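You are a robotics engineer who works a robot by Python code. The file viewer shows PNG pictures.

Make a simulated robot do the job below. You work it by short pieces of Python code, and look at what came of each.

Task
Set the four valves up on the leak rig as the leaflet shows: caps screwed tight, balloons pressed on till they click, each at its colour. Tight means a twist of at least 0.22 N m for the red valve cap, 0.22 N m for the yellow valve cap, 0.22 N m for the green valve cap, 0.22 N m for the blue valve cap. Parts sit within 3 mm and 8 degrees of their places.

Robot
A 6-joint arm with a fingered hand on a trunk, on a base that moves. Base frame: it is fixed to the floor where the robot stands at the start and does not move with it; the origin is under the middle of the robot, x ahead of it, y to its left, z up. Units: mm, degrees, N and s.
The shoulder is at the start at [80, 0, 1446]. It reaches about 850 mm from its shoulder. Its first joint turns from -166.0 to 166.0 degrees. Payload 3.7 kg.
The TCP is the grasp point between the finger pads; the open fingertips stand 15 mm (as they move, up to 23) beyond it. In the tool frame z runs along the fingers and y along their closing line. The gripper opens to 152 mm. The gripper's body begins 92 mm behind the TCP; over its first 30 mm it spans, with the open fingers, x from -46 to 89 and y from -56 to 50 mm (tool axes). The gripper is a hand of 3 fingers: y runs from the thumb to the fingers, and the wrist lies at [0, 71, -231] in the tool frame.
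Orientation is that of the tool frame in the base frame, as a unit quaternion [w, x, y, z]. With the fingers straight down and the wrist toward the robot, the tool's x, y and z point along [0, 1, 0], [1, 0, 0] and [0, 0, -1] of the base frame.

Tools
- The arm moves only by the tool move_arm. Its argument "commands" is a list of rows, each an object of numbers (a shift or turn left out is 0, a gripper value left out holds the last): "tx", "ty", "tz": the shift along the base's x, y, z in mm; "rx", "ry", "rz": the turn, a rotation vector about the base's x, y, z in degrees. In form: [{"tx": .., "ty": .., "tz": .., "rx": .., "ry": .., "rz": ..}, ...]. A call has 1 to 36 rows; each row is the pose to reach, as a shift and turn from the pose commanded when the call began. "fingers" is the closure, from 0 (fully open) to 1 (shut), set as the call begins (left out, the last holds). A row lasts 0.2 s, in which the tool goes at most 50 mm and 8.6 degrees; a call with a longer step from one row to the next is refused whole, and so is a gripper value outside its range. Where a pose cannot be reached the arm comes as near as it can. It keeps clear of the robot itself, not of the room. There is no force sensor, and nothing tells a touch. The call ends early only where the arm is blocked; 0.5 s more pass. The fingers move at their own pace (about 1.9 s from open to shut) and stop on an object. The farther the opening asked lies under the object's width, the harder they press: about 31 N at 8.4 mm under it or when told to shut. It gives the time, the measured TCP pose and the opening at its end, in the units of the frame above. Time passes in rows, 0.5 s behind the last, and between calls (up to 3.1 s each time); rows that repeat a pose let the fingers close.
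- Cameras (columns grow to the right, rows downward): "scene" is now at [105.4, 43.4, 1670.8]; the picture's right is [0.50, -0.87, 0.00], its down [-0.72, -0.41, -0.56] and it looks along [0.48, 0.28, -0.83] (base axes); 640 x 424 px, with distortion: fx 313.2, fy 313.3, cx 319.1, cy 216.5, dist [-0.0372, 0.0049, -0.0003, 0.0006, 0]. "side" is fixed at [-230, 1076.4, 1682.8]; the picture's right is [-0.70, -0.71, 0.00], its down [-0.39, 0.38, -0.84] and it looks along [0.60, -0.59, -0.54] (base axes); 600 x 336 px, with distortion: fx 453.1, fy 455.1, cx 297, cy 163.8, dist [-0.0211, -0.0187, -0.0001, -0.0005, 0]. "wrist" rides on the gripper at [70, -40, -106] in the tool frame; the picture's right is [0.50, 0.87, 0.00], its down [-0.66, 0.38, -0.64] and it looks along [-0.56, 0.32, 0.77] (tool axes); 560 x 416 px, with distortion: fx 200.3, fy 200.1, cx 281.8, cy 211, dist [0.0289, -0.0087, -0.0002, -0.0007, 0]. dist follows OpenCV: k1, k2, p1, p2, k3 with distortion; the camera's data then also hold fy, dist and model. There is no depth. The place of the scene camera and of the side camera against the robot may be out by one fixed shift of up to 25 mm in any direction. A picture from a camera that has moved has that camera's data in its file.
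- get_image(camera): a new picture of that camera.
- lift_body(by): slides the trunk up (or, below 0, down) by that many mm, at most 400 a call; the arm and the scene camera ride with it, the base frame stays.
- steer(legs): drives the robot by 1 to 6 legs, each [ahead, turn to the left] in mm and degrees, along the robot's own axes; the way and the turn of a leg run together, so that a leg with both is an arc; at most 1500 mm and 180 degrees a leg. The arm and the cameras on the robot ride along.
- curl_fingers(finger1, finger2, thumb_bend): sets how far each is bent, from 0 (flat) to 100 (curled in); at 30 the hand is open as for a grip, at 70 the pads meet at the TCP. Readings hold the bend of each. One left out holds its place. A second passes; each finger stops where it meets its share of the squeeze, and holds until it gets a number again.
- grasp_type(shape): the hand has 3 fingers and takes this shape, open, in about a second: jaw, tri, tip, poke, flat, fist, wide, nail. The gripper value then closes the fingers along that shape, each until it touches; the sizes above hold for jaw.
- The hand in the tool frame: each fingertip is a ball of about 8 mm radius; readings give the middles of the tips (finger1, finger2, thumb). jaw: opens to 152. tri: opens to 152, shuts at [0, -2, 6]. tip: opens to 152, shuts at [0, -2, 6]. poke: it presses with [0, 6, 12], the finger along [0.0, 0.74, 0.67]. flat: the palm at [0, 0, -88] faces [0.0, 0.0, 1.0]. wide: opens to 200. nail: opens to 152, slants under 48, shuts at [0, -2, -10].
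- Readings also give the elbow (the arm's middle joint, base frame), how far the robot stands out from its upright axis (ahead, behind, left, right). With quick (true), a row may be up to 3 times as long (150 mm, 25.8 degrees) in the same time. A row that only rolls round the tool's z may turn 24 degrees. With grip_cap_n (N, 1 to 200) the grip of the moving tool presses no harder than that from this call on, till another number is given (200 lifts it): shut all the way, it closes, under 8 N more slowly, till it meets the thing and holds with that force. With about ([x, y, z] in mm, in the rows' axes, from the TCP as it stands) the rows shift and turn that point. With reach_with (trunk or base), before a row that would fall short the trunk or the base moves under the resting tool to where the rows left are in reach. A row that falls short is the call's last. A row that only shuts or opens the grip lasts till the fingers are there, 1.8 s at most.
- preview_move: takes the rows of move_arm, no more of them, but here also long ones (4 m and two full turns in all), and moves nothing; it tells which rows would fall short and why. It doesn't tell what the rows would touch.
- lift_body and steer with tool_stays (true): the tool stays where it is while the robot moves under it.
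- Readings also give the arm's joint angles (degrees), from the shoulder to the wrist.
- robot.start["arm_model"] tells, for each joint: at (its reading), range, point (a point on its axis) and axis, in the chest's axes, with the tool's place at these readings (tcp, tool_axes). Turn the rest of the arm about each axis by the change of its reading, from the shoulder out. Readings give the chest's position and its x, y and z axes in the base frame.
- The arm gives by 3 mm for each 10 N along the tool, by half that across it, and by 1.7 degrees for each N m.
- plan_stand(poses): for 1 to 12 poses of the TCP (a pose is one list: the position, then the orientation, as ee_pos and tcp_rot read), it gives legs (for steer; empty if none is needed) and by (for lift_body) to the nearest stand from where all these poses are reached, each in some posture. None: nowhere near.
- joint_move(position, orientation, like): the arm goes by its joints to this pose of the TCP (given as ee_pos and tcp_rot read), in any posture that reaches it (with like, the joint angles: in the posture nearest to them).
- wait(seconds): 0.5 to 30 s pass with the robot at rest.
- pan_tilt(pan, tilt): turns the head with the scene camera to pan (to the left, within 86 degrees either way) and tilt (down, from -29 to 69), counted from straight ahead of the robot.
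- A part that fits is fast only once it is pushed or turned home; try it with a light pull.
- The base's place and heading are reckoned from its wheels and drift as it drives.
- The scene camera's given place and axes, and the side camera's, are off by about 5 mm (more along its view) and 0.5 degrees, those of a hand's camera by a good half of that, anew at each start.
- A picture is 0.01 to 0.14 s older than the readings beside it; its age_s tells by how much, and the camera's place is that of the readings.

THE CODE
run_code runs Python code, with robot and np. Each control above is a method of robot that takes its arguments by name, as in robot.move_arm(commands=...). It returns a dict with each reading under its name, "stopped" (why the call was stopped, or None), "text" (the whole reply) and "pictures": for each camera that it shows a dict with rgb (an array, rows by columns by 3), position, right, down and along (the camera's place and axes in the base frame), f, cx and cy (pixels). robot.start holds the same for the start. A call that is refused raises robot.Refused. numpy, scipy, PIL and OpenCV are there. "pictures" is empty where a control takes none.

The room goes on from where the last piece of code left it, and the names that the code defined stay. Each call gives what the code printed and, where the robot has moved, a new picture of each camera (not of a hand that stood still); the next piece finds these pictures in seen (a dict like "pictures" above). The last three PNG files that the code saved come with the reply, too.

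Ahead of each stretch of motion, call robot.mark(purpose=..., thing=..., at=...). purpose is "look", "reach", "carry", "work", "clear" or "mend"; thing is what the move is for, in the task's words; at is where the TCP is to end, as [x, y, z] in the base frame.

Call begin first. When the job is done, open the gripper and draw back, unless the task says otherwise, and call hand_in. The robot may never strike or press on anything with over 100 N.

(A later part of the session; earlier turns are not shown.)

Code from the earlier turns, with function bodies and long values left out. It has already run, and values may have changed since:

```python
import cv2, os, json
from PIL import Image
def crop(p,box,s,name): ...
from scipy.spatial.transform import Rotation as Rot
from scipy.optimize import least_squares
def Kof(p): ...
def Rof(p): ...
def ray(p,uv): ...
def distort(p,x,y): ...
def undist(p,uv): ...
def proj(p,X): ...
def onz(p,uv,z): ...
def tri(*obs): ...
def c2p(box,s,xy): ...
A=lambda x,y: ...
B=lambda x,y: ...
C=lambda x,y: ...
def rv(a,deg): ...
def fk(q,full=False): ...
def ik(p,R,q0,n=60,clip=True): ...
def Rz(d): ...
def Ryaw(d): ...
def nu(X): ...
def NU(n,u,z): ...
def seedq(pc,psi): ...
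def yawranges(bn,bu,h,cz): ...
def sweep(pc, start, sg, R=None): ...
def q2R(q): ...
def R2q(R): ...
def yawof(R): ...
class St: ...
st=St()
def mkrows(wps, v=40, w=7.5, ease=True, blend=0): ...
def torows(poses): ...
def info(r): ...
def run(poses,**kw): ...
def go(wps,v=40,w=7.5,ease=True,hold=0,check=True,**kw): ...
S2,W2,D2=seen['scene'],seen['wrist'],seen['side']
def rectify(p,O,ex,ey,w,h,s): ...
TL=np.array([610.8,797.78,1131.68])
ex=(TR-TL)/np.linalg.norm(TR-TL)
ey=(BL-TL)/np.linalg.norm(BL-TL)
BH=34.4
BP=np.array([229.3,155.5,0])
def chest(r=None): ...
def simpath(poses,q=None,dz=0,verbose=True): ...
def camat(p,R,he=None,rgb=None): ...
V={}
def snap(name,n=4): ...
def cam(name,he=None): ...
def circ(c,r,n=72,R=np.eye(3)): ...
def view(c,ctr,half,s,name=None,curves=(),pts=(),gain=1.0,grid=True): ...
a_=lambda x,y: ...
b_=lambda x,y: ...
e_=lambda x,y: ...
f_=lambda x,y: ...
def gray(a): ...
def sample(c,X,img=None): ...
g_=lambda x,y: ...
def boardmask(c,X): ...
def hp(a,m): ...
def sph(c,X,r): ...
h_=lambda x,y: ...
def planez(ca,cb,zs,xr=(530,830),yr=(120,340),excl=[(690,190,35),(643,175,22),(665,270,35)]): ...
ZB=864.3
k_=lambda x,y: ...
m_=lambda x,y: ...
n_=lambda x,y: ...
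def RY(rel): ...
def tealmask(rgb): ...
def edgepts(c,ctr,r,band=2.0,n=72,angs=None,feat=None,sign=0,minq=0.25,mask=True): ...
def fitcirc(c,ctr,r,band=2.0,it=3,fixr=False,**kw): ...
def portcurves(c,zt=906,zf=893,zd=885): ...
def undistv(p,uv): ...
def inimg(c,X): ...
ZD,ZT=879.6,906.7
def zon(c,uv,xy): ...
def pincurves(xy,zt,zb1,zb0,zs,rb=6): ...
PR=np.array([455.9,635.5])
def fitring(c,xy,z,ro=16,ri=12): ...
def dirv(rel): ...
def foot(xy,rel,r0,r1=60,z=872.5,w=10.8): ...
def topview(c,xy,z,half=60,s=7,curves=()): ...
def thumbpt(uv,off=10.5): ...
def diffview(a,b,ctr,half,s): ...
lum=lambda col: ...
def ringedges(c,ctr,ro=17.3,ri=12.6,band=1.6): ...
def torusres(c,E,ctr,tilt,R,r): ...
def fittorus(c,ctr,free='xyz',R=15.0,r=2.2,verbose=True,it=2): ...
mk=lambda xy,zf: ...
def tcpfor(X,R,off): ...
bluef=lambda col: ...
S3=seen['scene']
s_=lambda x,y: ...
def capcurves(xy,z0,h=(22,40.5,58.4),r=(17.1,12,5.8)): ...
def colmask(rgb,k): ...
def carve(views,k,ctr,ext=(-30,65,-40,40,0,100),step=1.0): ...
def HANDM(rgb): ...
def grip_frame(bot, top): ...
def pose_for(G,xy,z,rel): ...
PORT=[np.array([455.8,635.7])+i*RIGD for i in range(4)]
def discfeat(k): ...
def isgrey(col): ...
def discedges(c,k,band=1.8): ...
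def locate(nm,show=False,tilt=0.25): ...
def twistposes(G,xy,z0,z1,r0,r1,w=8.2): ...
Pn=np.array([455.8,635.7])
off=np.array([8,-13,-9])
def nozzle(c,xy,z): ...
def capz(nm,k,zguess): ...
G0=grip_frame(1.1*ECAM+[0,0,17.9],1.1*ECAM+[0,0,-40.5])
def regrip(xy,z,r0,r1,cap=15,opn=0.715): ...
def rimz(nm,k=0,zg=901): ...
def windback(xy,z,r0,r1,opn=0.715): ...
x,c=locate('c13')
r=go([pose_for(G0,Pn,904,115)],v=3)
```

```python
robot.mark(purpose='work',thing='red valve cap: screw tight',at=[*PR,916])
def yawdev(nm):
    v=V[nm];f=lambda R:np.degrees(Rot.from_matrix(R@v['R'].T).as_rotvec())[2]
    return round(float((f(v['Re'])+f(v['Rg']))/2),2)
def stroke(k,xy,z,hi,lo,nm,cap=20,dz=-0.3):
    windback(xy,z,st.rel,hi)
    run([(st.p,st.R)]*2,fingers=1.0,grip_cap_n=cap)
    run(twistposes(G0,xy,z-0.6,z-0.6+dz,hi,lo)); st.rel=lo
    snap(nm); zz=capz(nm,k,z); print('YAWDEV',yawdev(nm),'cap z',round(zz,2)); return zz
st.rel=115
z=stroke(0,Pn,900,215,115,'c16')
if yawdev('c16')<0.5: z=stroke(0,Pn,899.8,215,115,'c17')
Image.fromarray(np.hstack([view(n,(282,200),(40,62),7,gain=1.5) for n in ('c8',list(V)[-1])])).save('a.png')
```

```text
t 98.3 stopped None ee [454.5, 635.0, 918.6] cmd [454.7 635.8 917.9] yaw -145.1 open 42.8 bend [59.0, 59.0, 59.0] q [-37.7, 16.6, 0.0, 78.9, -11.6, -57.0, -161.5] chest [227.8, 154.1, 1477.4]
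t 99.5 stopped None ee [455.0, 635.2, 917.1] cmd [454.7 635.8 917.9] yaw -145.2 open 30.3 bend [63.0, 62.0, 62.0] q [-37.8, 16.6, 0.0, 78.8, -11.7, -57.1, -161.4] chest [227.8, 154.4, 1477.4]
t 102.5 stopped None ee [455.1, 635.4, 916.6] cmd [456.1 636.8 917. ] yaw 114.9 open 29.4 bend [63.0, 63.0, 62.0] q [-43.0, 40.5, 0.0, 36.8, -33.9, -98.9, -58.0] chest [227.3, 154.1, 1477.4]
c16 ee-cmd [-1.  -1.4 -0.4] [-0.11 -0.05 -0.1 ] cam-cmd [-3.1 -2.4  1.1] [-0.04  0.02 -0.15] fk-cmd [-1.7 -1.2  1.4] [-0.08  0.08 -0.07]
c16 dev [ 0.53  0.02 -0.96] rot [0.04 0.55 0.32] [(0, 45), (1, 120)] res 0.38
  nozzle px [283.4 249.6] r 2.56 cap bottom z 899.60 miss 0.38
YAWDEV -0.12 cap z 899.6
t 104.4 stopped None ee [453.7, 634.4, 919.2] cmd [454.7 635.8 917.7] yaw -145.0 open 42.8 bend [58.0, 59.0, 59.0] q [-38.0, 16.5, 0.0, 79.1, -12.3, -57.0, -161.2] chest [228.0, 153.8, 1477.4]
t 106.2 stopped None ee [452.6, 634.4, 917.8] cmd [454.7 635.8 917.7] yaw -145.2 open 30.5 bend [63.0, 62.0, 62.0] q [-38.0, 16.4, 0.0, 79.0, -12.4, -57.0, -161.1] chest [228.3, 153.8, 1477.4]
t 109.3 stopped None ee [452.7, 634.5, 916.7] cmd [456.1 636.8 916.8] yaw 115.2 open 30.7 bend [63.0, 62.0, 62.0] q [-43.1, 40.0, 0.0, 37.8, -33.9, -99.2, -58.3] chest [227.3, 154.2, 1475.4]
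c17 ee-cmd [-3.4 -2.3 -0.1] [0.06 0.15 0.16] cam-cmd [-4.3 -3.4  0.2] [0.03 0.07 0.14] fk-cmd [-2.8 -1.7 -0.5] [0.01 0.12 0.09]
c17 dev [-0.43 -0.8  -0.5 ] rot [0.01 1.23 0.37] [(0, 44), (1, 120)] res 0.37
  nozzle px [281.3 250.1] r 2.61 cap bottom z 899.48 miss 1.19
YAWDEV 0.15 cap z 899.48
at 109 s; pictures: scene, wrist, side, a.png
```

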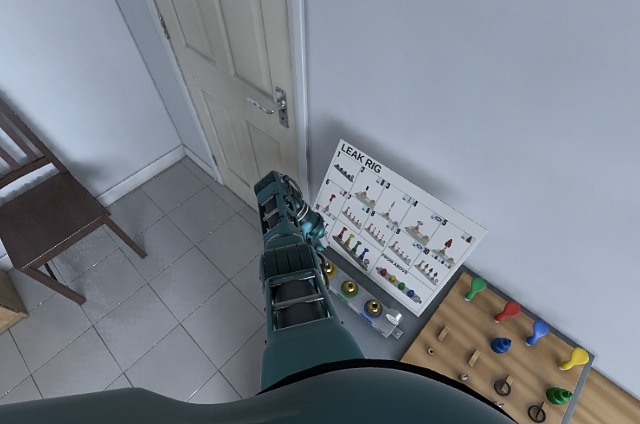

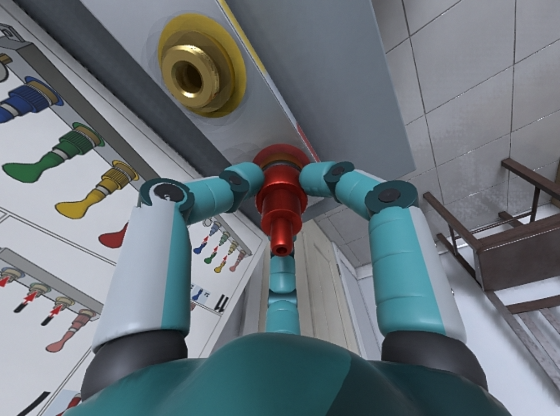

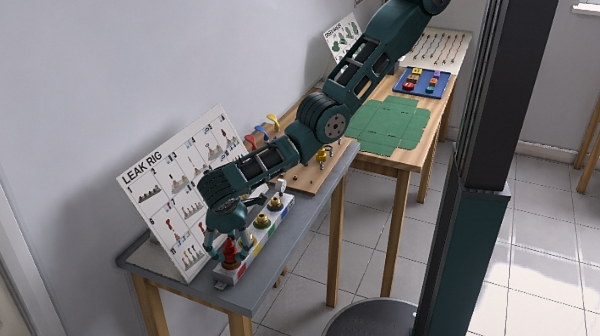

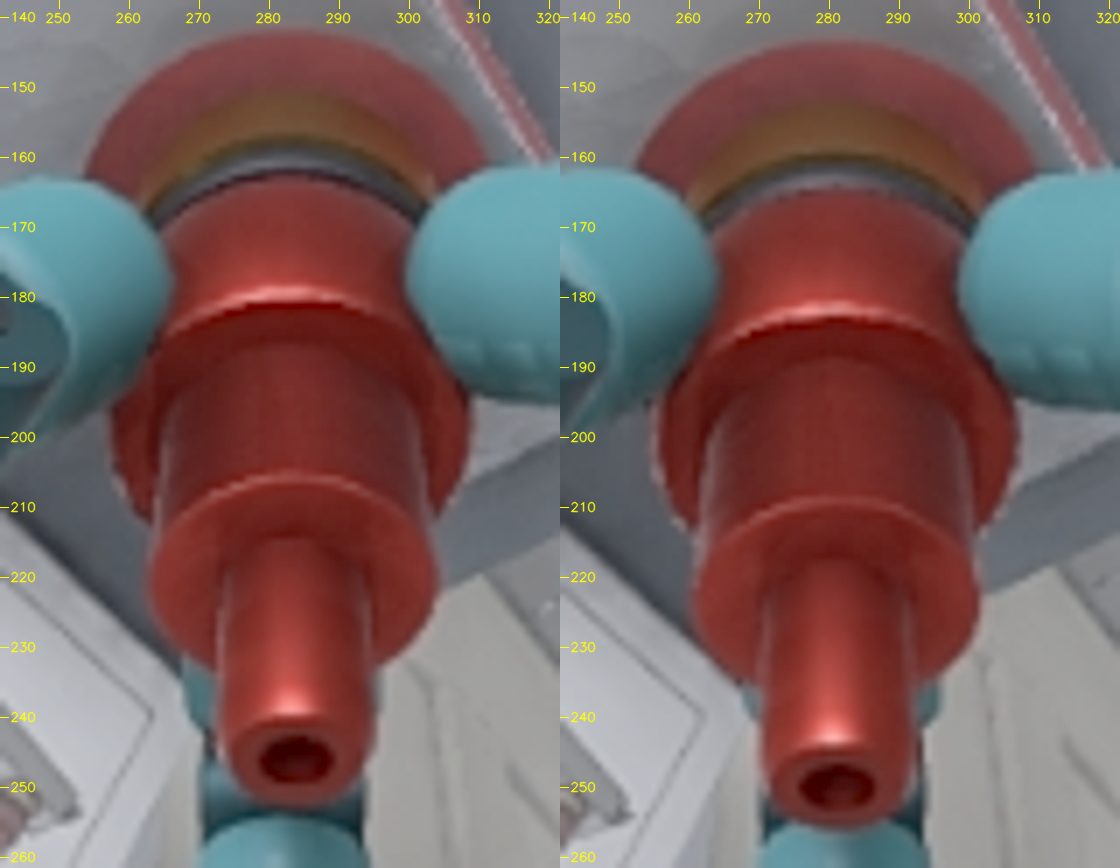

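```python
def locate(nm,verbose=True):
    v=V[nm];p,R=v['p'].copy(),v['R'].copy()
    f=lambda Rr:np.degrees(Rot.from_matrix(Rr@R.T).as_rotvec()); r0=(f(v['Re'])+f(v['Rg']))/2
    x=np.r_[0,0,0,r0]
    mk=lambda x:camat(p+x[:3],Rot.from_rotvec(np.radians(x[3:])).as_matrix()@R,None,v['rgb'])
    for it in range(3):
        c=mk(x);obs=[]
        for k in range(4):
            E=discedges(c,k,3.0 if it==0 else 1.4)
            if len(E)>=8: obs.append((k,undistv(c,proj(c,E)),np.linalg.norm(E-c['position'],axis=1)))
        def res(x):
            c=mk(x);Rc=Rof(c);out=[]
            for k,n,dist in obs:
                D=n@Rc;X=c['position']+D*((ZD-c['position'][2])/D[:,2])[:,None]
                e=(np.hypot(*(X[:,:2]-PORT[k]).T)-24.35)/(dist/150*0.25)
                out.append(np.sign(e)*np.sqrt(np.log1p(e*e)))
            return np.concatenate(out+[x[:3]/5,(x[3:5]-r0[:2])/0.02,(x[5:]-r0[2])/2])
        s=least_squares(res,x);x=s.x
    if verbose: print(nm,'dev',x[:3].round(2),'rot',x[3:].round(2),[(k,len(n)) for k,n,_ in obs],'res',np.median(abs(s.fun)).round(2))
    v['dev']=x; return x,mk(x)
for nm in ('c7','c9','c11','c13','c8','c10','c12','c14','c15','c16','c17'): capz(nm,0,900.3)
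a,b=gray(D2['rgb']),gray(seen['side']['rgb'])
crop(np.clip(128+2*(b-a),0,255).astype(np.uint8),(200,170,320,300),7,'a.png')
```

```text
c7 dev [ 1.41 -0.28  4.67] rot [ 0.22 -0.43 -0.11] [(0, 46), (1, 100), (2, 47)] res 0.32
  nozzle px [282.5 246.9] r 2.63 cap bottom z 901.76 miss 0.3
c9 dev [-0.13 -0.22 -0.17] rot [ 0.1  -0.08 -0.19] [(0, 49), (1, 99), (2, 42)] res 0.33
  nozzle px [282.5 248.2] r 2.64 cap bottom z 901.42 miss 0.37
c11 dev [-0.17 -1.24 -1.23] rot [-0.25 -0.14  0.09] [(0, 47), (1, 99), (2, 41)] res 0.33
  nozzle px [280.7 249. ] r 2.58 cap bottom z 900.87 miss 0.24
c13 dev [ 0.17  0.   -0.72] rot [-0.13 -0.04 -0.01] [(0, 56), (1, 90), (2, 41)] res 0.32
  nozzle px [283.1 247.9] r 2.61 cap bottom z 900.44 miss 0.3
c8 dev [ 0.5  -0.54  2.08] rot [-0.26  0.24  0.07] [(0, 46), (1, 120)] res 0.36
  nozzle px [283.9 246.3] r 2.63 cap bottom z 900.94 miss 0.24
c10 dev [0.23 0.22 0.06] rot [ 0.1  -0.05  0.35] [(0, 47), (1, 120)] res 0.36
  nozzle px [283.  249.7] r 2.61 cap bottom z 900.58 miss 0.14
c12 dev [-0.43  0.34  0.86] rot [ 0.12 -0.24  0.35] [(0, 46), (1, 120)] res 0.36
  nozzle px [281.5 250.2] r 2.64 cap bottom z 900.15 miss 0.23
c14 dev [-0.04 -0.66  0.09] rot [-0.06 -0.03 -0.  ] [(0, 44), (1, 120)] res 0.37
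  nozzle px [283.  250.8] r 2.59 cap bottom z 899.68 miss 0.24
c15 dev [-0.12 -0.8  -4.79] rot [-0.12  0.12 -0.07] [(0, 44), (1, 120)] res 0.36
  nozzle px [283.  249.2] r 2.61 cap bottom z 899.70 miss 0.22
c16 dev [ 0.26  0.16 -1.35] rot [-0.07 -0.01  0.24] [(0, 45), (1, 120)] res 0.37
  nozzle px [283.4 249.6] r 2.53 cap bottom z 899.28 miss 0.33
c17 dev [-0.96 -0.7  -1.01] rot [0.05 0.12 0.21] [(0, 44), (1, 120)] res 0.37
  nozzle px [281.3 251.8] r 3.54 cap bottom z 899.85 miss 0.17
at 109 s; pictures: a.png
```

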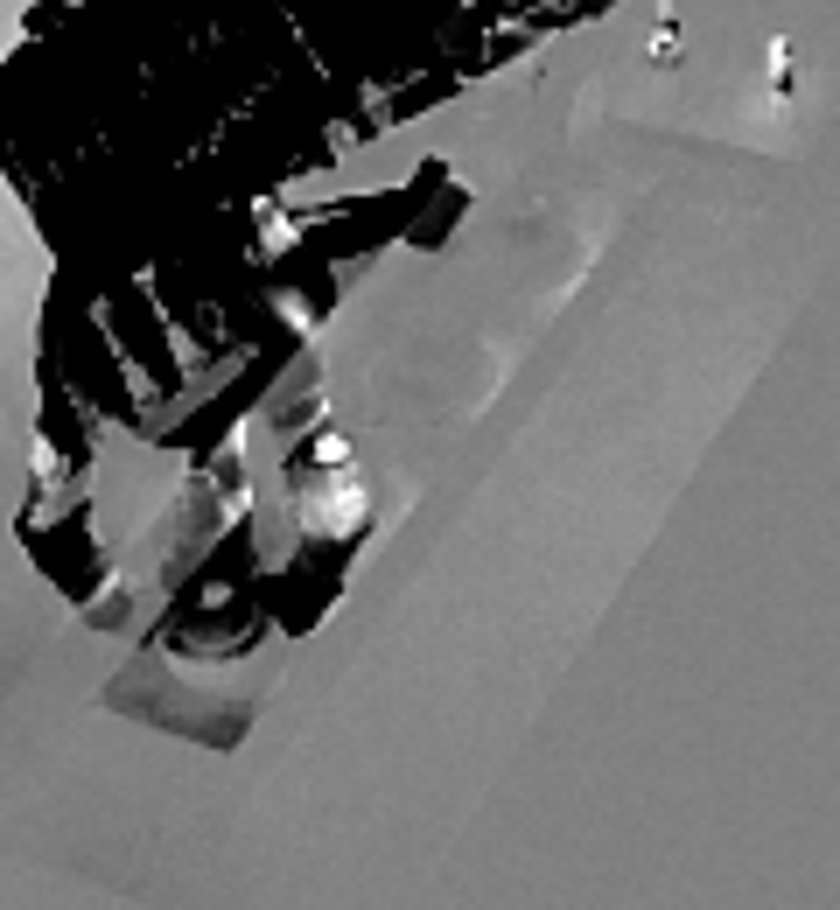

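```python
G00=grip_frame(np.array([0,0,17.9]),np.array([0,0,-40.5]))
def nozzle(c,xy,z):
    best=None
    for dz in (0,-1.2,1.2):
        try: f=fitcirc(c,[*xy,z+dz],2.6,1.0,feat=lum,sign=1,mask=False,n=48,fixr=True)
        except Exception: continue
        sc=f[3]+0.02*(48-f[2])
        if best is None or sc<best[0]: best=(sc,proj(c,f[0]))
    return best[1],round(best[0],2)
def roll(xy,z,r0,r1,w=21,z1=None):
    n=int(np.ceil(abs(r1-r0)/w));z1=z if z1 is None else z1
    return [(np.array([*xy,z1+17.9]),RY(r0+(r1-r0)*(i+1)/n)) for i in range(n)]
def stroke(k,xy,z,hi,lo,nm,cap=20,w=15):
    p=np.array([*xy,z+17.9])
    run([(p,RY(st.rel))]*2+roll(xy,z,st.rel,hi),fingers=0.715)
    run([(st.p,st.R)]*2,fingers=1.0,grip_cap_n=cap)
    run(roll(xy,z,hi,lo,w)); st.rel=lo
    snap(nm); zz=capz(nm,k,z); print('YAWDEV',yawdev(nm),'cap z',round(zz,2)); return zz
z=898.75; capz('c17',0,z)
for i in range(18,22):
    z2=stroke(0,Pn,z-0.3,215,115,f'c{i}')
    if yawdev(f'c{i}')>0.45 or z2>z-0.15: break
    z=z2
Image.fromarray(np.hstack([view(n,(282,200),(40,62),7,gain=1.5) for n in ('c17',list(V)[-1])])).save('a.png')
```

```text
c17 dev [-0.96 -0.7  -1.01] rot [0.05 0.12 0.21] [(0, 44), (1, 120)] res 0.37
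  nozzle px [281.3 250.1] r 0.05 cap bottom z 898.81 miss 0.13
t 111.9 stopped None ee [454.6, 634.2, 916.7] cmd [455.8 635.7 916.4] yaw -145.0 open 42.5 bend [59.0, 59.0, 59.0] q [-37.7, 16.3, 0.0, 78.8, -11.8, -56.6, -161.6] chest [228.3, 154.7, 1476.9]
t 113.8 stopped None ee [454.4, 634.5, 916.3] cmd [455.8 635.7 916.4] yaw -145.0 open 29.7 bend [63.0, 62.0, 62.0] q [-37.7, 16.4, 0.0, 78.7, -11.8, -56.6, -161.5] chest [228.4, 155.0, 1476.9]
t 115.6 stopped None ee [453.1, 634.6, 915.1] cmd [455.8 635.7 916.4] yaw 115.1 open 29.7 bend [63.0, 63.0, 62.0] q [-43.2, 40.4, 0.0, 36.8, -34.2, -98.8, -57.8] chest [225.5, 155.5, 1476.4]
c18 ee-cmd [-2.7 -1.1 -1.2] [-0.23 -0.35  0.05] cam-cmd [-4.1 -1.5 -0.5] [-0.24 -0.41  0.06] fk-cmd [-1.6 -0.   0.5] [-0.07 -0.28  0.09]
c18 dev [-0.38  0.68 -2.26] rot [-0.23 -0.37  0.18] [(0, 42), (1, 120)] res 0.36
  nozzle px [281.  251.5] r 0.1 cap bottom z 898.37 miss 0.16
YAWDEV 0.06 cap z 898.37
t 118.9 stopped None ee [454.6, 633.2, 917.0] cmd [455.8 635.7 916. ] yaw -145.0 open 43.0 bend [59.0, 59.0, 58.0] q [-37.8, 16.3, 0.0, 78.8, -12.0, -56.7, -161.4] chest [227.4, 154.9, 1477.2]
t 121.0 stopped None ee [454.5, 633.6, 916.5] cmd [455.8 635.7 916. ] yaw -145.0 open 30.6 bend [64.0, 62.0, 62.0] q [-37.8, 16.3, 0.0, 78.7, -12.0, -56.6, -161.3] chest [227.5, 155.4, 1477.2]
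t 123.0 stopped None ee [451.9, 632.6, 916.3] cmd [455.8 635.7 916. ] yaw 114.8 open 30.5 bend [64.0, 62.0, 62.0] q [-43.1, 40.1, 0.0, 37.3, -34.0, -99.0, -57.9] chest [226.6, 155.4, 1476.5]
c19 ee-cmd [-3.9 -3.1  0.3] [ 0.05 -0.11 -0.2 ] cam-cmd [-4.4 -1.8 -0.2] [-0.08 -0.18 -0.18] fk-cmd [-2.  -1.2  0.3] [-0.04 -0.08 -0.08]
c19 dev [-0.65  0.3  -1.9 ] rot [-0.01 -0.14 -0.05] [(0, 42), (1, 120)] res 0.37
  nozzle px [281.2 251.6] r 0.09 cap bottom z 897.95 miss 0.2
YAWDEV -0.19 cap z 897.95
t 126.2 stopped None ee [454.2, 633.8, 915.4] cmd [455.8 635.7 915.5] yaw -145.2 open 44.1 bend [58.0, 59.0, 58.0] q [-37.9, 16.6, 0.0, 78.2, -12.3, -56.5, -161.0] chest [227.7, 155.5, 1475.8]
t 128.1 stopped None ee [454.3, 633.7, 914.9] cmd [455.8 635.7 915.5] yaw -145.2 open 31.2 bend [63.0, 62.0, 62.0] q [-37.9, 16.7, 0.0, 78.0, -12.3, -56.6, -161.1] chest [228.0, 155.7, 1475.8]
t 129.9 stopped None ee [450.7, 632.7, 914.8] cmd [455.8 635.7 915.5] yaw 114.9 open 31.3 bend [64.0, 62.0, 62.0] q [-43.0, 39.9, 0.0, 37.7, -33.7, -98.9, -58.2] chest [227.1, 155.3, 1476.9]
c20 ee-cmd [-5.1 -3.  -0.7] [ 0.06  0.15 -0.1 ] cam-cmd [-4.7 -2.3 -1.6] [0.04 0.23 0.05] fk-cmd [-2.6 -1.   0.6] [0.16 0.29 0.04]
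c20 dev [-1.18 -0.13 -2.5 ] rot [0.05 0.19 0.13] [(0, 40), (1, 120)] res 0.37
  nozzle px [280.8 253.4] r 0.05 cap bottom z 897.64 miss 0.2
YAWDEV -0.02 cap z 897.64
t 133.2 stopped None ee [453.7, 635.1, 915.7] cmd [455.8 635.7 915.2] yaw -145.4 open 44.0 bend [59.0, 59.0, 58.0] q [-37.8, 16.5, 0.0, 78.3, -12.3, -56.5, -160.9] chest [228.1, 154.7, 1477.0]
t 135.3 stopped None ee [455.1, 634.1, 915.3] cmd [455.8 635.7 915.2] yaw -145.4 open 30.6 bend [64.0, 62.0, 62.0] q [-37.9, 16.6, 0.0, 78.3, -12.5, -56.5, -160.8] chest [229.3, 154.8, 1476.2]
t 137.1 stopped None ee [453.8, 633.5, 915.1] cmd [455.8 635.7 915.2] yaw 115.1 open 31.4 bend [64.0, 62.0, 62.0] q [-43.1, 40.2, 0.0, 37.0, -34.2, -98.8, -57.9] chest [225.9, 155.8, 1475.9]
c21 ee-cmd [-2.  -2.2 -0.1] [-0.23 -0.35  0.05] cam-cmd [-3.3 -3.  -1.3] [-0.26 -0.36 -0.04] fk-cmd [-1.2 -1.3  0.2] [-0.11 -0.24  0.07]
c21 dev [ 0.19 -0.32 -2.01] rot [-0.24 -0.35  0.1 ] [(0, 41), (1, 120)] res 0.38
  nozzle px [282.7 251.9] r 0.03 cap bottom z 897.12 miss 0.22
YAWDEV 0.01 cap z 897.12
at 137 s; pictures: scene, wrist, side, a.png
```

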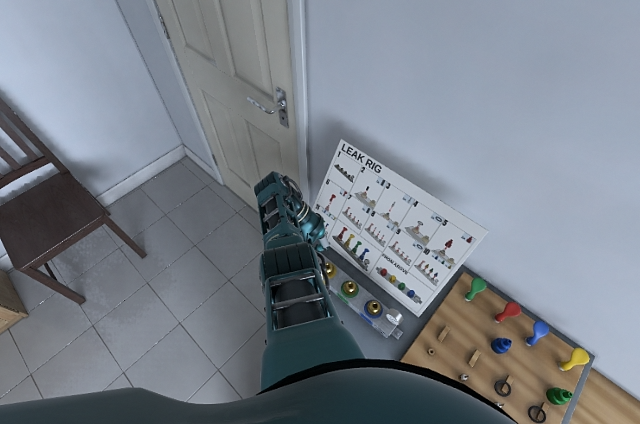

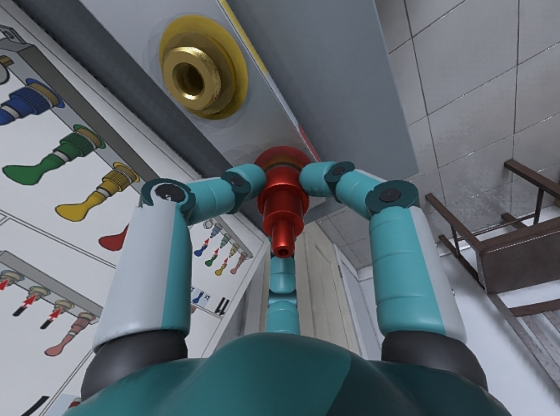

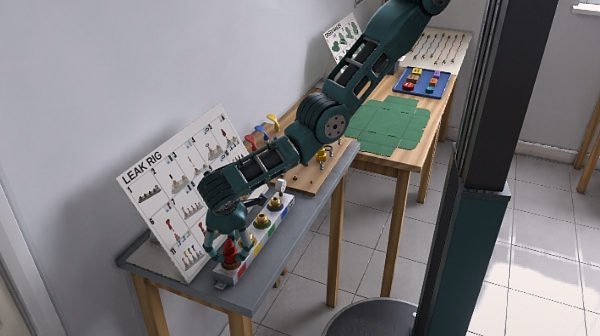

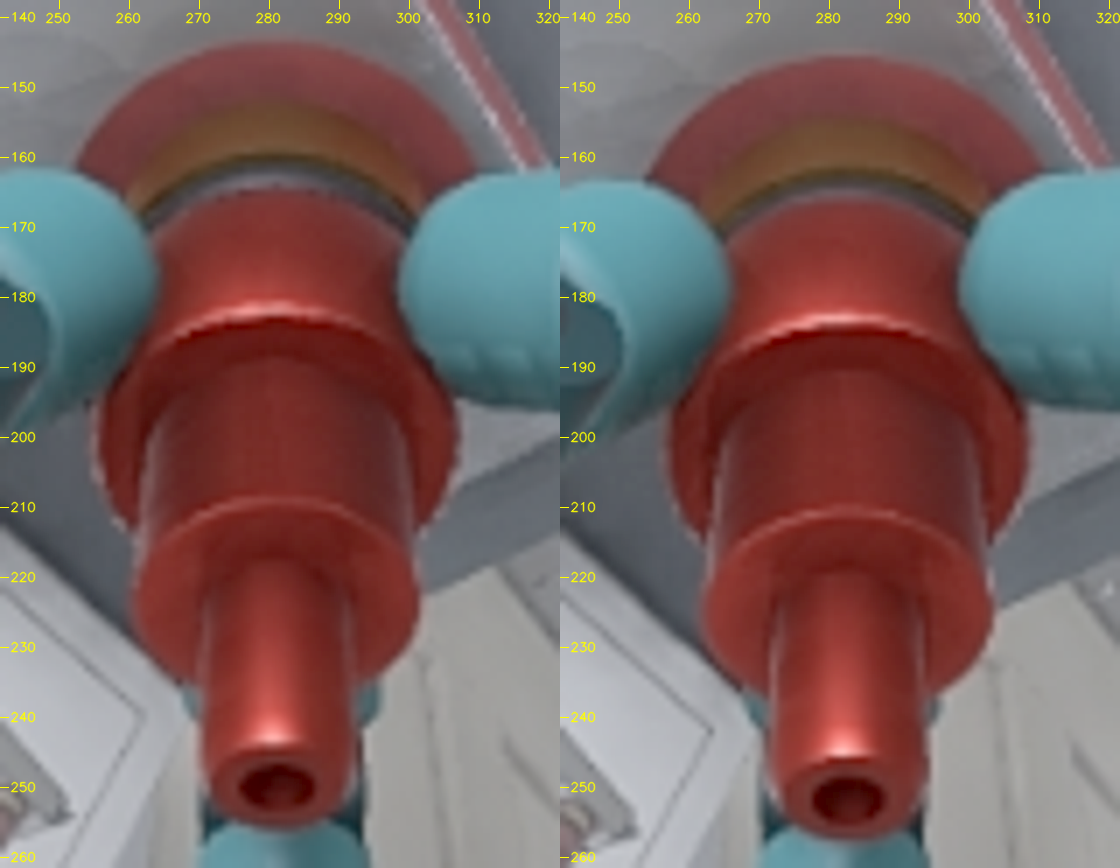

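```python
for i in range(22,27):
    z2=stroke(0,Pn,z-0.1,215,115,f'c{i}')
    if yawdev(f'c{i}')>0.45 or z2>z-0.15 or st.last['stopped']: break
    z=z2
Image.fromarray(np.hstack([view(n,(282,200),(40,62),7,gain=1.5) for n in ('c21',list(V)[-1])])).save('a.png')
```

```text
t 140.4 stopped None ee [454.1, 632.7, 915.5] cmd [455.8 635.7 914.9] yaw -145.1 open 42.2 bend [58.0, 59.0, 59.0] q [-37.7, 16.3, 0.0, 78.6, -12.0, -56.3, -161.3] chest [228.2, 153.6, 1476.1]
t 141.6 stopped None ee [455.1, 634.0, 915.4] cmd [455.8 635.7 914.9] yaw -145.1 open 27.0 bend [64.0, 62.0, 63.0] q [-37.7, 16.3, 0.0, 78.5, -12.1, -56.3, -161.2] chest [228.2, 154.8, 1477.1]
t 143.5 stopped None ee [451.1, 632.9, 915.8] cmd [455.8 635.7 914.9] yaw 114.9 open 26.9 bend [64.0, 62.0, 63.0] q [-43.2, 40.5, 0.0, 36.1, -34.2, -98.7, -57.5] chest [226.0, 155.6, 1476.2]
c22 ee-cmd [-4.7 -2.8  0.9] [-0.27 -0.24 -0.1 ] cam-cmd [-4.6 -2.6 -0. ] [-0.45 -0.36 -0.1 ] fk-cmd [-1.9 -2.2 -0.1] [-0.43 -0.29 -0.08]
c22 dev [-0.75 -0.35 -2.1 ] rot [-0.36 -0.3   0.03] [(0, 40), (1, 120)] res 0.39
  nozzle px [280.6 252.1] r 0.01 cap bottom z 896.73 miss 0.05
YAWDEV -0.1 cap z 896.73
t 146.3 stopped None ee [455.4, 634.5, 914.9] cmd [455.8 635.7 914.5] yaw -145.0 open 43.7 bend [59.0, 58.0, 59.0] q [-37.8, 16.5, 0.0, 78.2, -12.2, -56.3, -161.3] chest [226.3, 154.5, 1476.1]
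t 147.6 stopped None ee [455.3, 635.0, 915.6] cmd [455.8 635.7 914.5] yaw -145.1 open 28.6 bend [63.0, 61.0, 63.0] q [-37.8, 16.6, 0.0, 78.1, -12.4, -56.3, -161.1] chest [226.6, 155.0, 1476.1]
t 149.5 stopped None ee [455.8, 631.0, 913.6] cmd [455.8 635.7 914.5] yaw 115.4 open 28.1 bend [63.0, 62.0, 64.0] q [-42.9, 39.6, 0.0, 37.9, -34.4, -98.6, -58.6] chest [228.9, 153.7, 1476.1]
c23 ee-cmd [ 0.  -4.7 -0.9] [-0.01 -0.26  0.41] cam-cmd [ 0.7 -4.  -1.1] [-0.14 -0.25  0.47] fk-cmd [ 0.3 -2.8 -0.3] [-0.03 -0.2   0.56]
c23 dev [ 3.03 -2.45 -2.48] rot [-0.08 -0.25  0.72] [(0, 38), (1, 120)] res 0.36
  nozzle px [289.2 254.9] r 0.0 cap bottom z 896.60 miss 0.19
YAWDEV 0.44 cap z 896.6
at 149 s; pictures: scene, wrist, side, a.png
```

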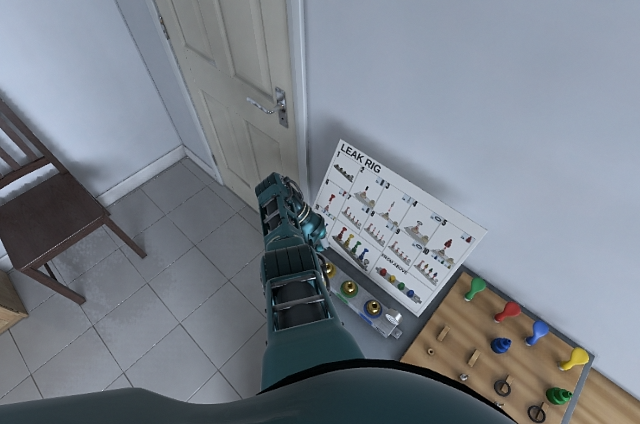

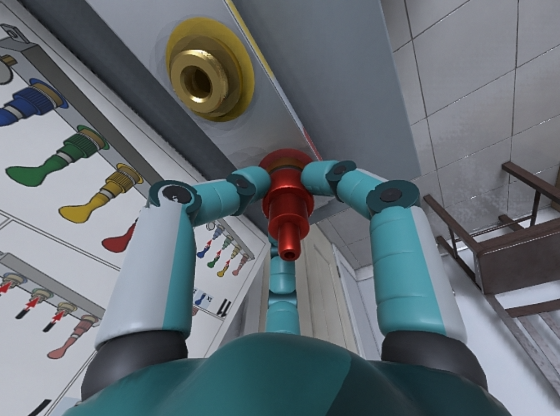

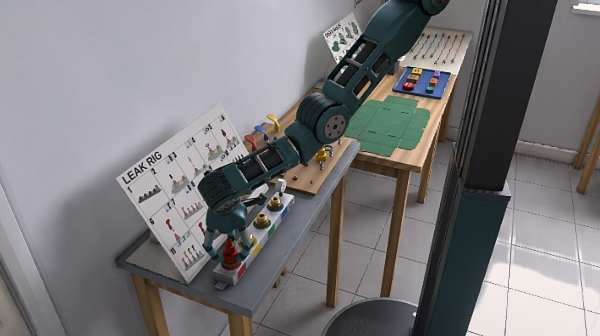

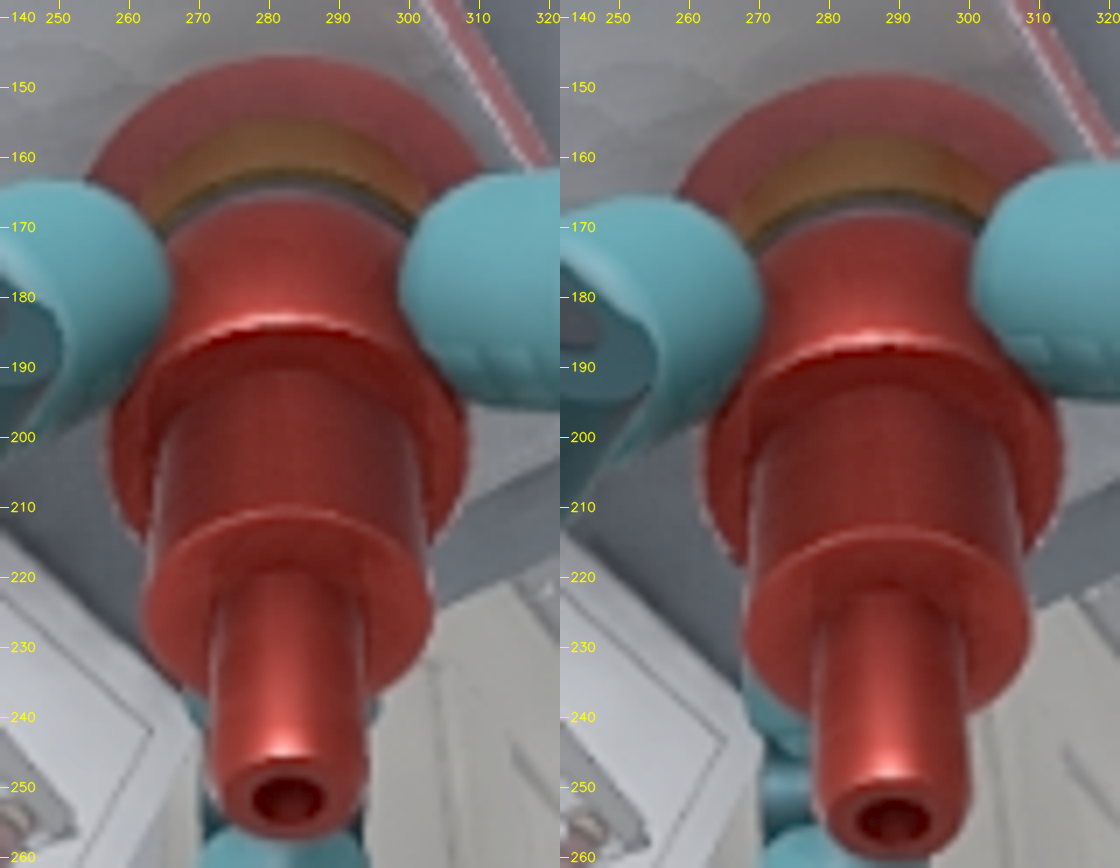

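```python
def finaltwist(k,xy,z,hi,lo,nm,cap=200):
    p=np.array([*xy,z+17.9])
    run([(p,RY(st.rel))]*2+roll(xy,z,st.rel,hi),fingers=0.715)
    run([(st.p,st.R)]*2,fingers=1.0,grip_cap_n=cap); snap(nm+'a'); za=capz(nm+'a',k,z)
    run(roll(xy,z,hi,lo,5)); st.rel=lo
    snap(nm); zz=capz(nm,k,z)
    print('YAW before',yawdev(nm+'a'),V[nm+'a']['dev'][5].round(2),'after',yawdev(nm),V[nm]['dev'][5].round(2),'cap z',round(za,2),round(zz,2),st.last['fingertips'])
finaltwist(0,Pn,897.2,165,145,'c24')
```

```text
t 152.2 stopped None ee [453.9, 633.5, 916.0] cmd [455.8 635.7 915.1] yaw -195.1 open 44.5 bend [59.0, 58.0, 58.0] q [-43.7, 24.5, 0.0, 65.8, -38.5, -78.5, -104.4] chest [227.7, 154.2, 1476.8]
t 153.8 stopped None ee [454.7, 634.0, 914.9] cmd [455.8 635.7 915.1] yaw -195.3 open 31.2 bend [64.0, 63.0, 62.0] q [-43.8, 24.7, 0.0, 65.4, -38.6, -78.5, -104.1] chest [228.4, 155.2, 1475.8]
c24a ee-cmd [-1.1 -1.7 -0.2] [ 0.09 -0.08 -0.29] cam-cmd [-1.9 -1.6 -0. ] [ 0.01 -0.05 -0.39] fk-cmd [-0.9 -0.   0.2] [ 0.06 -0.05 -0.29]
c24a dev [ 0.26  0.29 -1.18] rot [ 0.05 -0.06 -0.08] [(0, 42), (1, 87)] res 0.24
  nozzle px [283.8 250.2] r 0.01 cap bottom z 896.88 miss 0.42
t 155.1 stopped None ee [454.2, 632.4, 919.4] cmd [455.8 635.7 915.1] yaw 145.5 open 31.0 bend [64.0, 63.0, 63.0] q [-44.0, 29.4, 0.0, 57.9, -39.9, -88.4, -87.0] chest [227.5, 151.0, 1476.7]
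c24 ee-cmd [-1.6 -3.3  4.3] [0.57 0.01 0.47] cam-cmd [-2.5 -4.2  3.6] [0.52 0.05 0.51] fk-cmd [ 0.3 -0.4  3.4] [0.48 0.01 0.52]
c24 dev [ 1.06 -1.33  2.27] rot [0.55 0.04 0.78] [(0, 45), (1, 85)] res 0.36
  nozzle px [283.6 247.1] r 0.07 cap bottom z 896.67 miss 0.15
YAW before -0.34 -0.08 after 0.49 0.78 cap z 896.88 896.67 [[17.2, 9.4, 4.7], [-19.3, 12.0, 4.6], [0.0, -18.5, 4.9]]
at 155 s; pictures: scene, wrist, side
```

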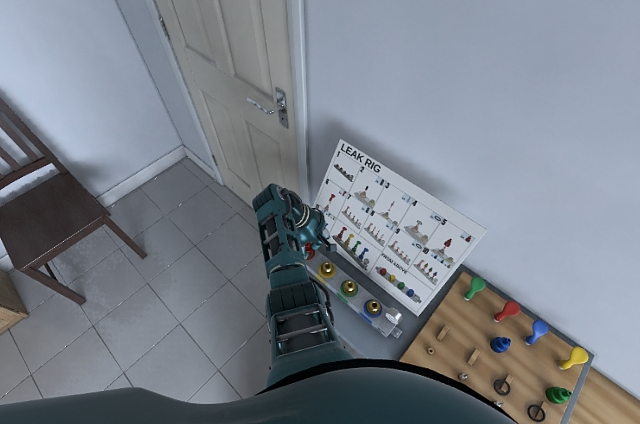

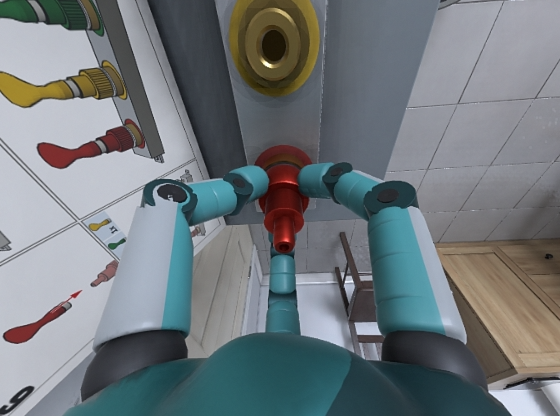

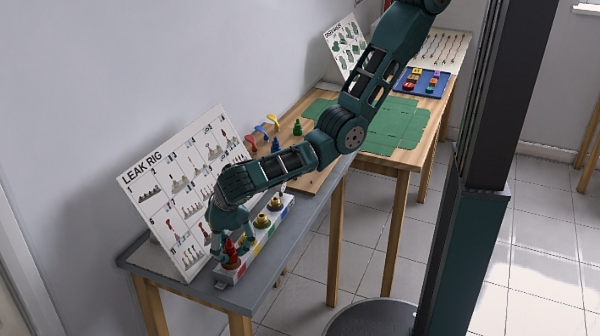

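```python
robot.mark(purpose='clear',thing='red valve cap',at=[*PR,985])
r=run([(st.p,st.R)]*2,fingers=0.68); snap('c25'); capz('c25',0,896.7); print('yaw after release',yawdev('c25'))
ims=[rectify(cam(n),TL+off+240*ex+205*ey,ex,ey,175,85,6) for n in ('h1','h2')]
Image.fromarray(np.vstack(ims)).save('a.png')
cc=cam('c2');BY=onz(cc,(156,137),ZB+2)[:2]
camd=np.degrees(np.arctan2(*(cc['position'][:2]-BY)[::-1]))
f=fitcirc(cc,[*BY,ZB],8,3,angs=camd+np.arange(-70,70,4),feat=lambda col:(col[...,0]-col[...,2])/(col.sum(-1)+20)*100,sign=1);print(f,nu(f[0]));BY=f[0][:2]
view('c2',(95,170),(95,60),7,'b.png',gain=1.2,curves=[circ([*BY,ZB+h],rr) for h,rr in ((0,8),(6,8),(14,8.5),(22,7.5),(32,5))])
```

```text
t 156.5 stopped None ee [453.7, 634.8, 917.5] cmd [455.8 635.7 915.1] yaw 145.0 open 49.7 bend [57.0, 57.0, 57.0] q [-44.2, 30.1, 0.0, 56.1, -40.1, -88.4, -86.1] chest [227.7, 154.5, 1476.7]
c25 ee-cmd [-2.1 -0.9  2.4] [-0.02 -0.16 -0.01] cam-cmd [-2.1 -1.2  0.6] [-0.11 -0.13 -0.05] fk-cmd [-0.4 -0.5  1.1] [-0.08 -0.1   0.04]
c25 dev [ 0.44  0.19 -0.83] rot [-0.06 -0.15  0.24] [(0, 74), (1, 82)] res 0.35
  nozzle px [283.9 249.5] r 0.05 cap bottom z 896.88 miss 0.41
yaw after release -0.03
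(array([885.117,  80.694, 864.3  ]), 8.53, 35, 0.09) [ 852.603 -251.019  864.3  ]
b.png origin (0, 110) scale 7
at 157 s; pictures: scene, wrist, side, a.png, b.png
```

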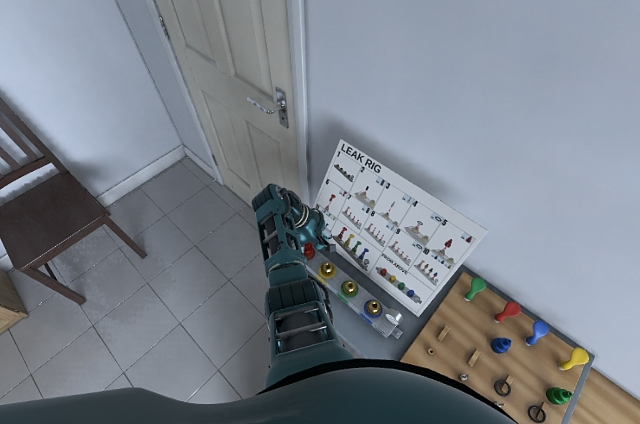

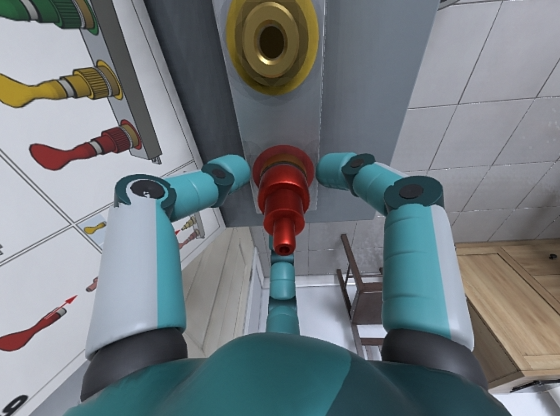

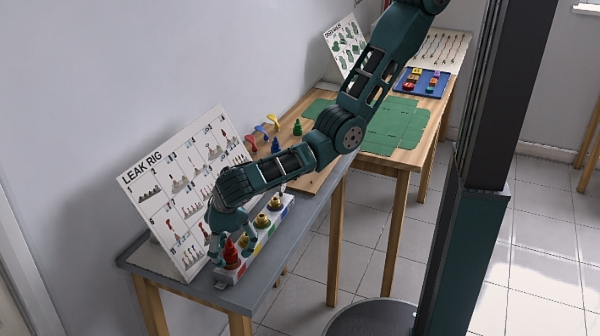

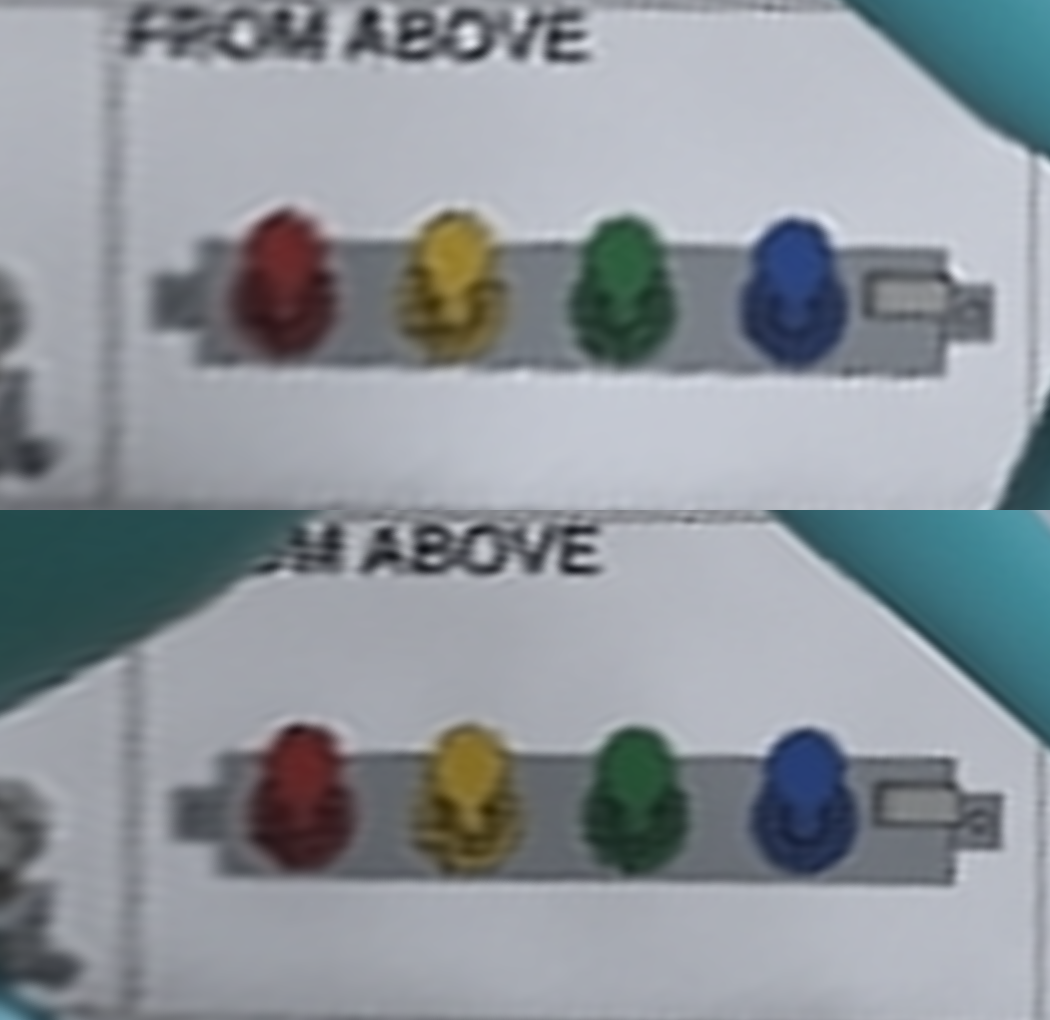

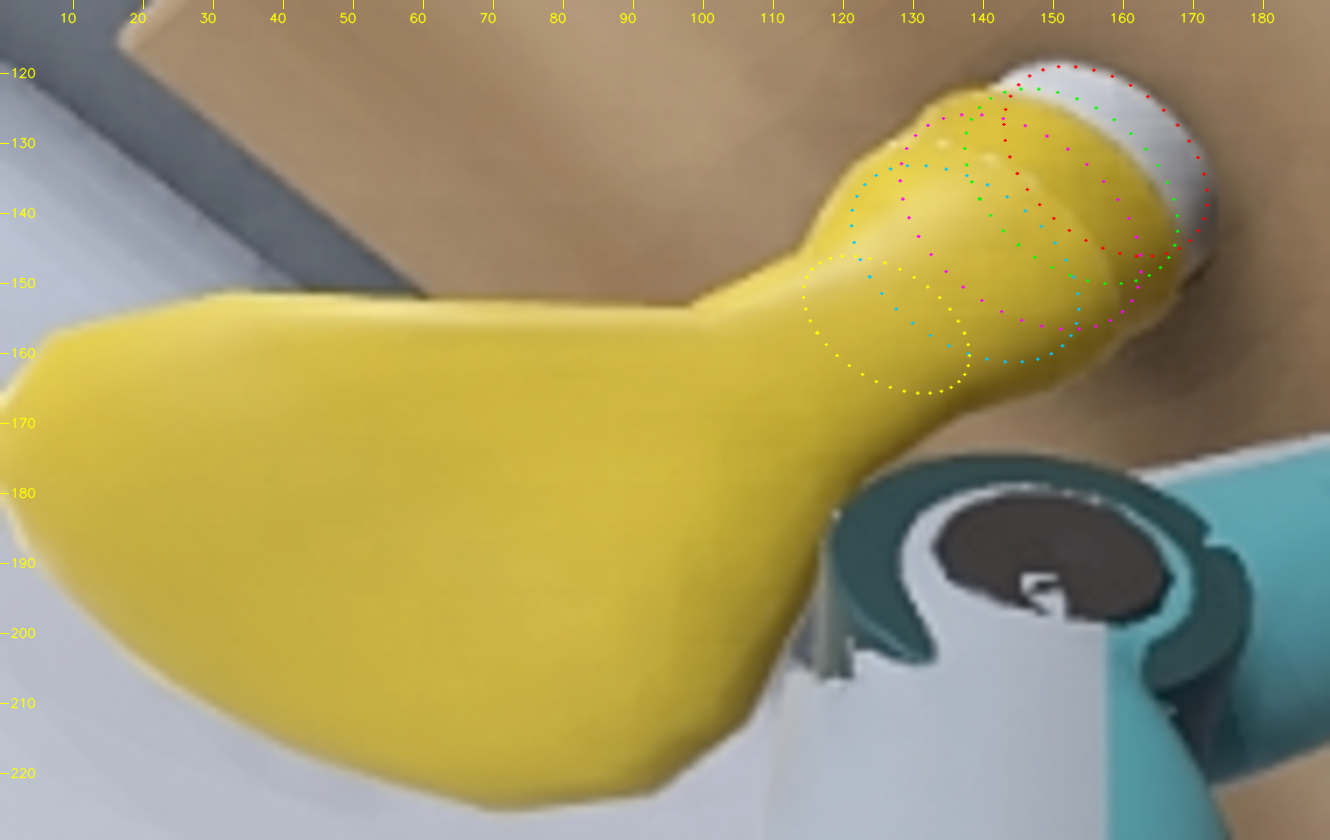

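```python
bases={'g':(165,229),'r':(341,357),'b':(533,496),'y':(731,642)}
cen={}
for k in 'grby':
    m=colmask(cv2.resize(S3['rgb'][260:424,440:610],None,fx=6,fy=6,interpolation=cv2.INTER_CUBIC),k).astype(np.uint8)
    g0={'g':(231,148),'r':(437,294),'b':(604,411),'y':(840,573)}[k]
    dt=cv2.distanceTransform(m,cv2.DIST_L2,5);yy,xx=np.mgrid[:m.shape[0],:m.shape[1]]
    w=np.clip(dt-0.8*dt[np.hypot(xx-g0[0],yy-g0[1])<25].max(),0,None)*(np.hypot(xx-g0[0],yy-g0[1])<30)
    cen[k]=((w*xx).sum()/w.sum(),(w*yy).sum()/w.sum())
for h in (50,55,60,65):
    out=[]
    for k in 'grby':
        d=nu(onz(S3,s_(*cen[k]),ZB+h))-nu(onz(S3,s_(*bases[k]),ZB+4));out.append((k,round(np.hypot(d[0],d[1]),1),round(np.degrees(np.arctan2(d[1],d[0])),1)))
    print(h,[(a,float(b),float(c)) for a,b,c in out])
# flap tip of the yellow one from two hand views, of the green from two others
print(nu(tri((cam('c1'),(109.5,127)),(cam('c2'),(-0.5,174)))[0])-nu([*BY,ZB]))
BRc=onz(cam('h1'),g_(115,495),ZB+3)[:2];print('red base',nu([*BRc,0]))
```

```text
50 [('g', 26.1, 7.2), ('r', 24.8, -15.6), ('b', 27.6, 14.8), ('y', 23.9, -2.5)]
55 [('g', 23.0, 9.8), ('r', 21.3, -14.8), ('b', 25.0, 20.5), ('y', 20.6, 3.6)]
60 [('g', 19.9, 13.2), ('r', 17.8, -13.5), ('b', 22.7, 27.5), ('y', 17.7, 11.8)]
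65 [('g', 16.9, 17.8), ('r', 14.4, -11.8), ('b', 20.8, 35.9), ('y', 15.3, 22.9)]
[ 39.81  -17.854  47.801]
red base [851.804 -76.873   0.   ]
at 157 s; pictures: none, as the robot has not moved
```

```python
BAL={'g':NU(853,11,0)[:2],'r':NU(852.5,-76.5,0)[:2],'b':NU(853,-163.7,0)[:2],'y':BY}
def reach(xy,z,rel,cz):
    cp=np.array([BP[0],BP[1],cz]);pc=Rz(-BH)@(np.array([*xy,z])-cp);a=np.degrees(np.arctan2(pc[1],pc[0]-80))
    q,e=ik(pc,Rz(-BH)@RY(rel),np.array([-a,25,0,70,-35,-75,-115.]),100);return q.round().astype(int).tolist() if e<0.5 else None
for k,l in zip('grby',(5,-16,10,-10)):
    print(k,[(cz,reach(BAL[k],878,120+l,cz)) for cz in (1476,1440,1410,1380,1350)])
for k in range(4):
    print(k,[(z,reach(PORT[k],z,120,1476)) for z in (950,975,995)])
    print('  twist',[(rel,(reach(PORT[k],917,rel,1476) or [0]*7)[5:]) for rel in range(90,230,10)])
```

```text
g [(1476, [14, 35, 0, 39, -39, -55, -108]), (1440, [14, 31, 0, 54, -35, -64, -116]), (1410, [14, 30, 0, 62, -34, -70, -121]), (1380, [14, 30, 0, 69, -32, -75, -125]), (1350, [14, 30, 0, 75, -32, -81, -128])]
r [(1476, None), (1440, [23, 40, 0, 36, -41, -65, -100]), (1410, [23, 38, 0, 49, -38, -72, -106]), (1380, [23, 36, 0, 57, -37, -78, -111]), (1350, [23, 36, 0, 64, -36, -83, -115])]
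b [(1476, None), (1440, [35, 41, 0, 35, -26, -43, -138]), (1410, [35, 38, 0, 48, -23, -52, -144]), (1380, [35, 37, 0, 57, -21, -59, -147]), (1350, [35, 37, 0, 63, -19, -65, -149])]
y [(1476, None), (1440, None), (1410, None), (1380, None), (1350, [41, 52, 0, 34, -30, -57, -128])]
0 [(950, [-43, 36, 0, 53, -37, -105, -69]), (975, [-43, 35, 0, 59, -38, -110, -73]), (995, [-43, 35, 0, 64, -39, -114, -76])]
  twist [(90, [0, 0]), (100, [-96, -41]), (110, [-99, -53]), (120, [-98, -63]), (130, [-95, -73]), (140, [-91, -82]), (150, [-86, -91]), (160, [-81, -100]), (170, [-76, -109]), (180, [-71, -119]), (190, [-66, -130]), (200, [-61, -142]), (210, [-58, -155]), (220, [-56, -168])]
1 [(950, [-37, 22, 0, 77, -40, -110, -80]), (975, [-37, 23, 0, 82, -41, -114, -84]), (995, None)]
  twist [(90, [0, 0]), (100, [-113, -58]), (110, [-109, -67]), (120, [-104, -76]), (130, [-99, -84]), (140, [-94, -92]), (150, [-88, -101]), (160, [-83, -110]), (170, [-77, -119]), (180, [-71, -129]), (190, [-67, -140]), (200, [-63, -152]), (210, [-60, -165]), (220, [0, 0])]
2 [(950, [-29, 12, 0, 92, -42, -109, -90]), (975, [-29, 13, 0, 97, -43, -113, -94]), (995, None)]
  twist [(90, [0, 0]), (100, [-114, -69]), (110, [-109, -77]), (120, [-103, -85]), (130, [-98, -93]), (140, [-92, -102]), (150, [-86, -110]), (160, [-80, -119]), (170, [-74, -129]), (180, [-69, -140]), (190, [-65, -152]), (200, [-62, -165]), (210, [0, 0]), (220, [0, 0])]
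3 [(950, [-19, 4, 0, 103, -41, -104, -100]), (975, [-19, 5, 0, 107, -42, -108, -104]), (995, [-19, 6, 0, 111, -43, -111, -107])]
  twist [(90, [0, 0]), (100, [-110, -80]), (110, [-104, -87]), (120, [-98, -95]), (130, [-92, -103]), (140, [-86, -111]), (150, [-80, -120]), (160, [-74, -130]), (170, [-69, -141]), (180, [-64, -154]), (190, [-62, -167]), (200, [0, 0]), (210, [0, 0]), (220, [0, 0])]
at 157 s; pictures: none, as the robot has not moved
```

```python
def lift(by):
    r=robot.lift_body(by=float(by)); st.last=r; st.p=st.p+[0,0,by]; info(r); return r
BR=BAL['r']
r=go([([*PR,975],RY(145))],v=30,ease=False)
robot.mark(purpose='reach',thing='red balloon',at=[*BR,879])
wp=[([480,590,1005],RY(142)),([720,320,1005],RY(113)),([*BR,996],RY(105))]
r=go(wp,v=45,fingers=0.725)
lift(-46); snap('b1')
def balcurves(xy,z0): return [circ([*xy,z0],8.5),circ([*xy,z0+7],9),circ([*xy,z0+18],9)]
view('b1',(262,165),(70,55),8,'a.png',gain=1.2,curves=balcurves(BR,ZB))
```

```text
t 157.3 stopped None ee [455.0, 634.9, 976.7] cmd [455.9 635.5 975. ] yaw 145.0 open 49.4 bend [57.0, 57.0, 57.0] q [-44.3, 29.1, 0.0, 71.1, -40.7, -99.0, -95.1] chest [227.5, 154.2, 1476.7]
t 160.6 stopped None ee [819.8, 241.4, 997.8] cmd [820.7 242.9 996. ] yaw 105.0 open 42.2 bend [59.0, 59.0, 59.0] q [22.9, 36.1, 0.0, 63.2, -35.9, -81.7, -115.4] chest [227.9, 154.3, 1476.7]
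t 161.7 stopped None ee [819.0, 241.8, 953.1] cmd [820.7 242.9 950. ] yaw 105.0 open 42.2 bend [59.0, 59.0, 59.0] q [22.8, 35.9, 0.0, 63.4, -36.0, -81.6, -115.4] chest [228.7, 154.4, 1431.2]
b1 ee-cmd [-1.7 -1.1  3.1] [ 0.14 -0.07  0.  ] cam-cmd [-2.2 -2.8  1.9] [ 0.09 -0.04 -0.04] fk-cmd [-0.7  0.3  2.4] [ 0.04 -0.05  0.12]
a.png origin (192, 110) scale 8
at 162 s; pictures: scene, wrist, side, a.png
```

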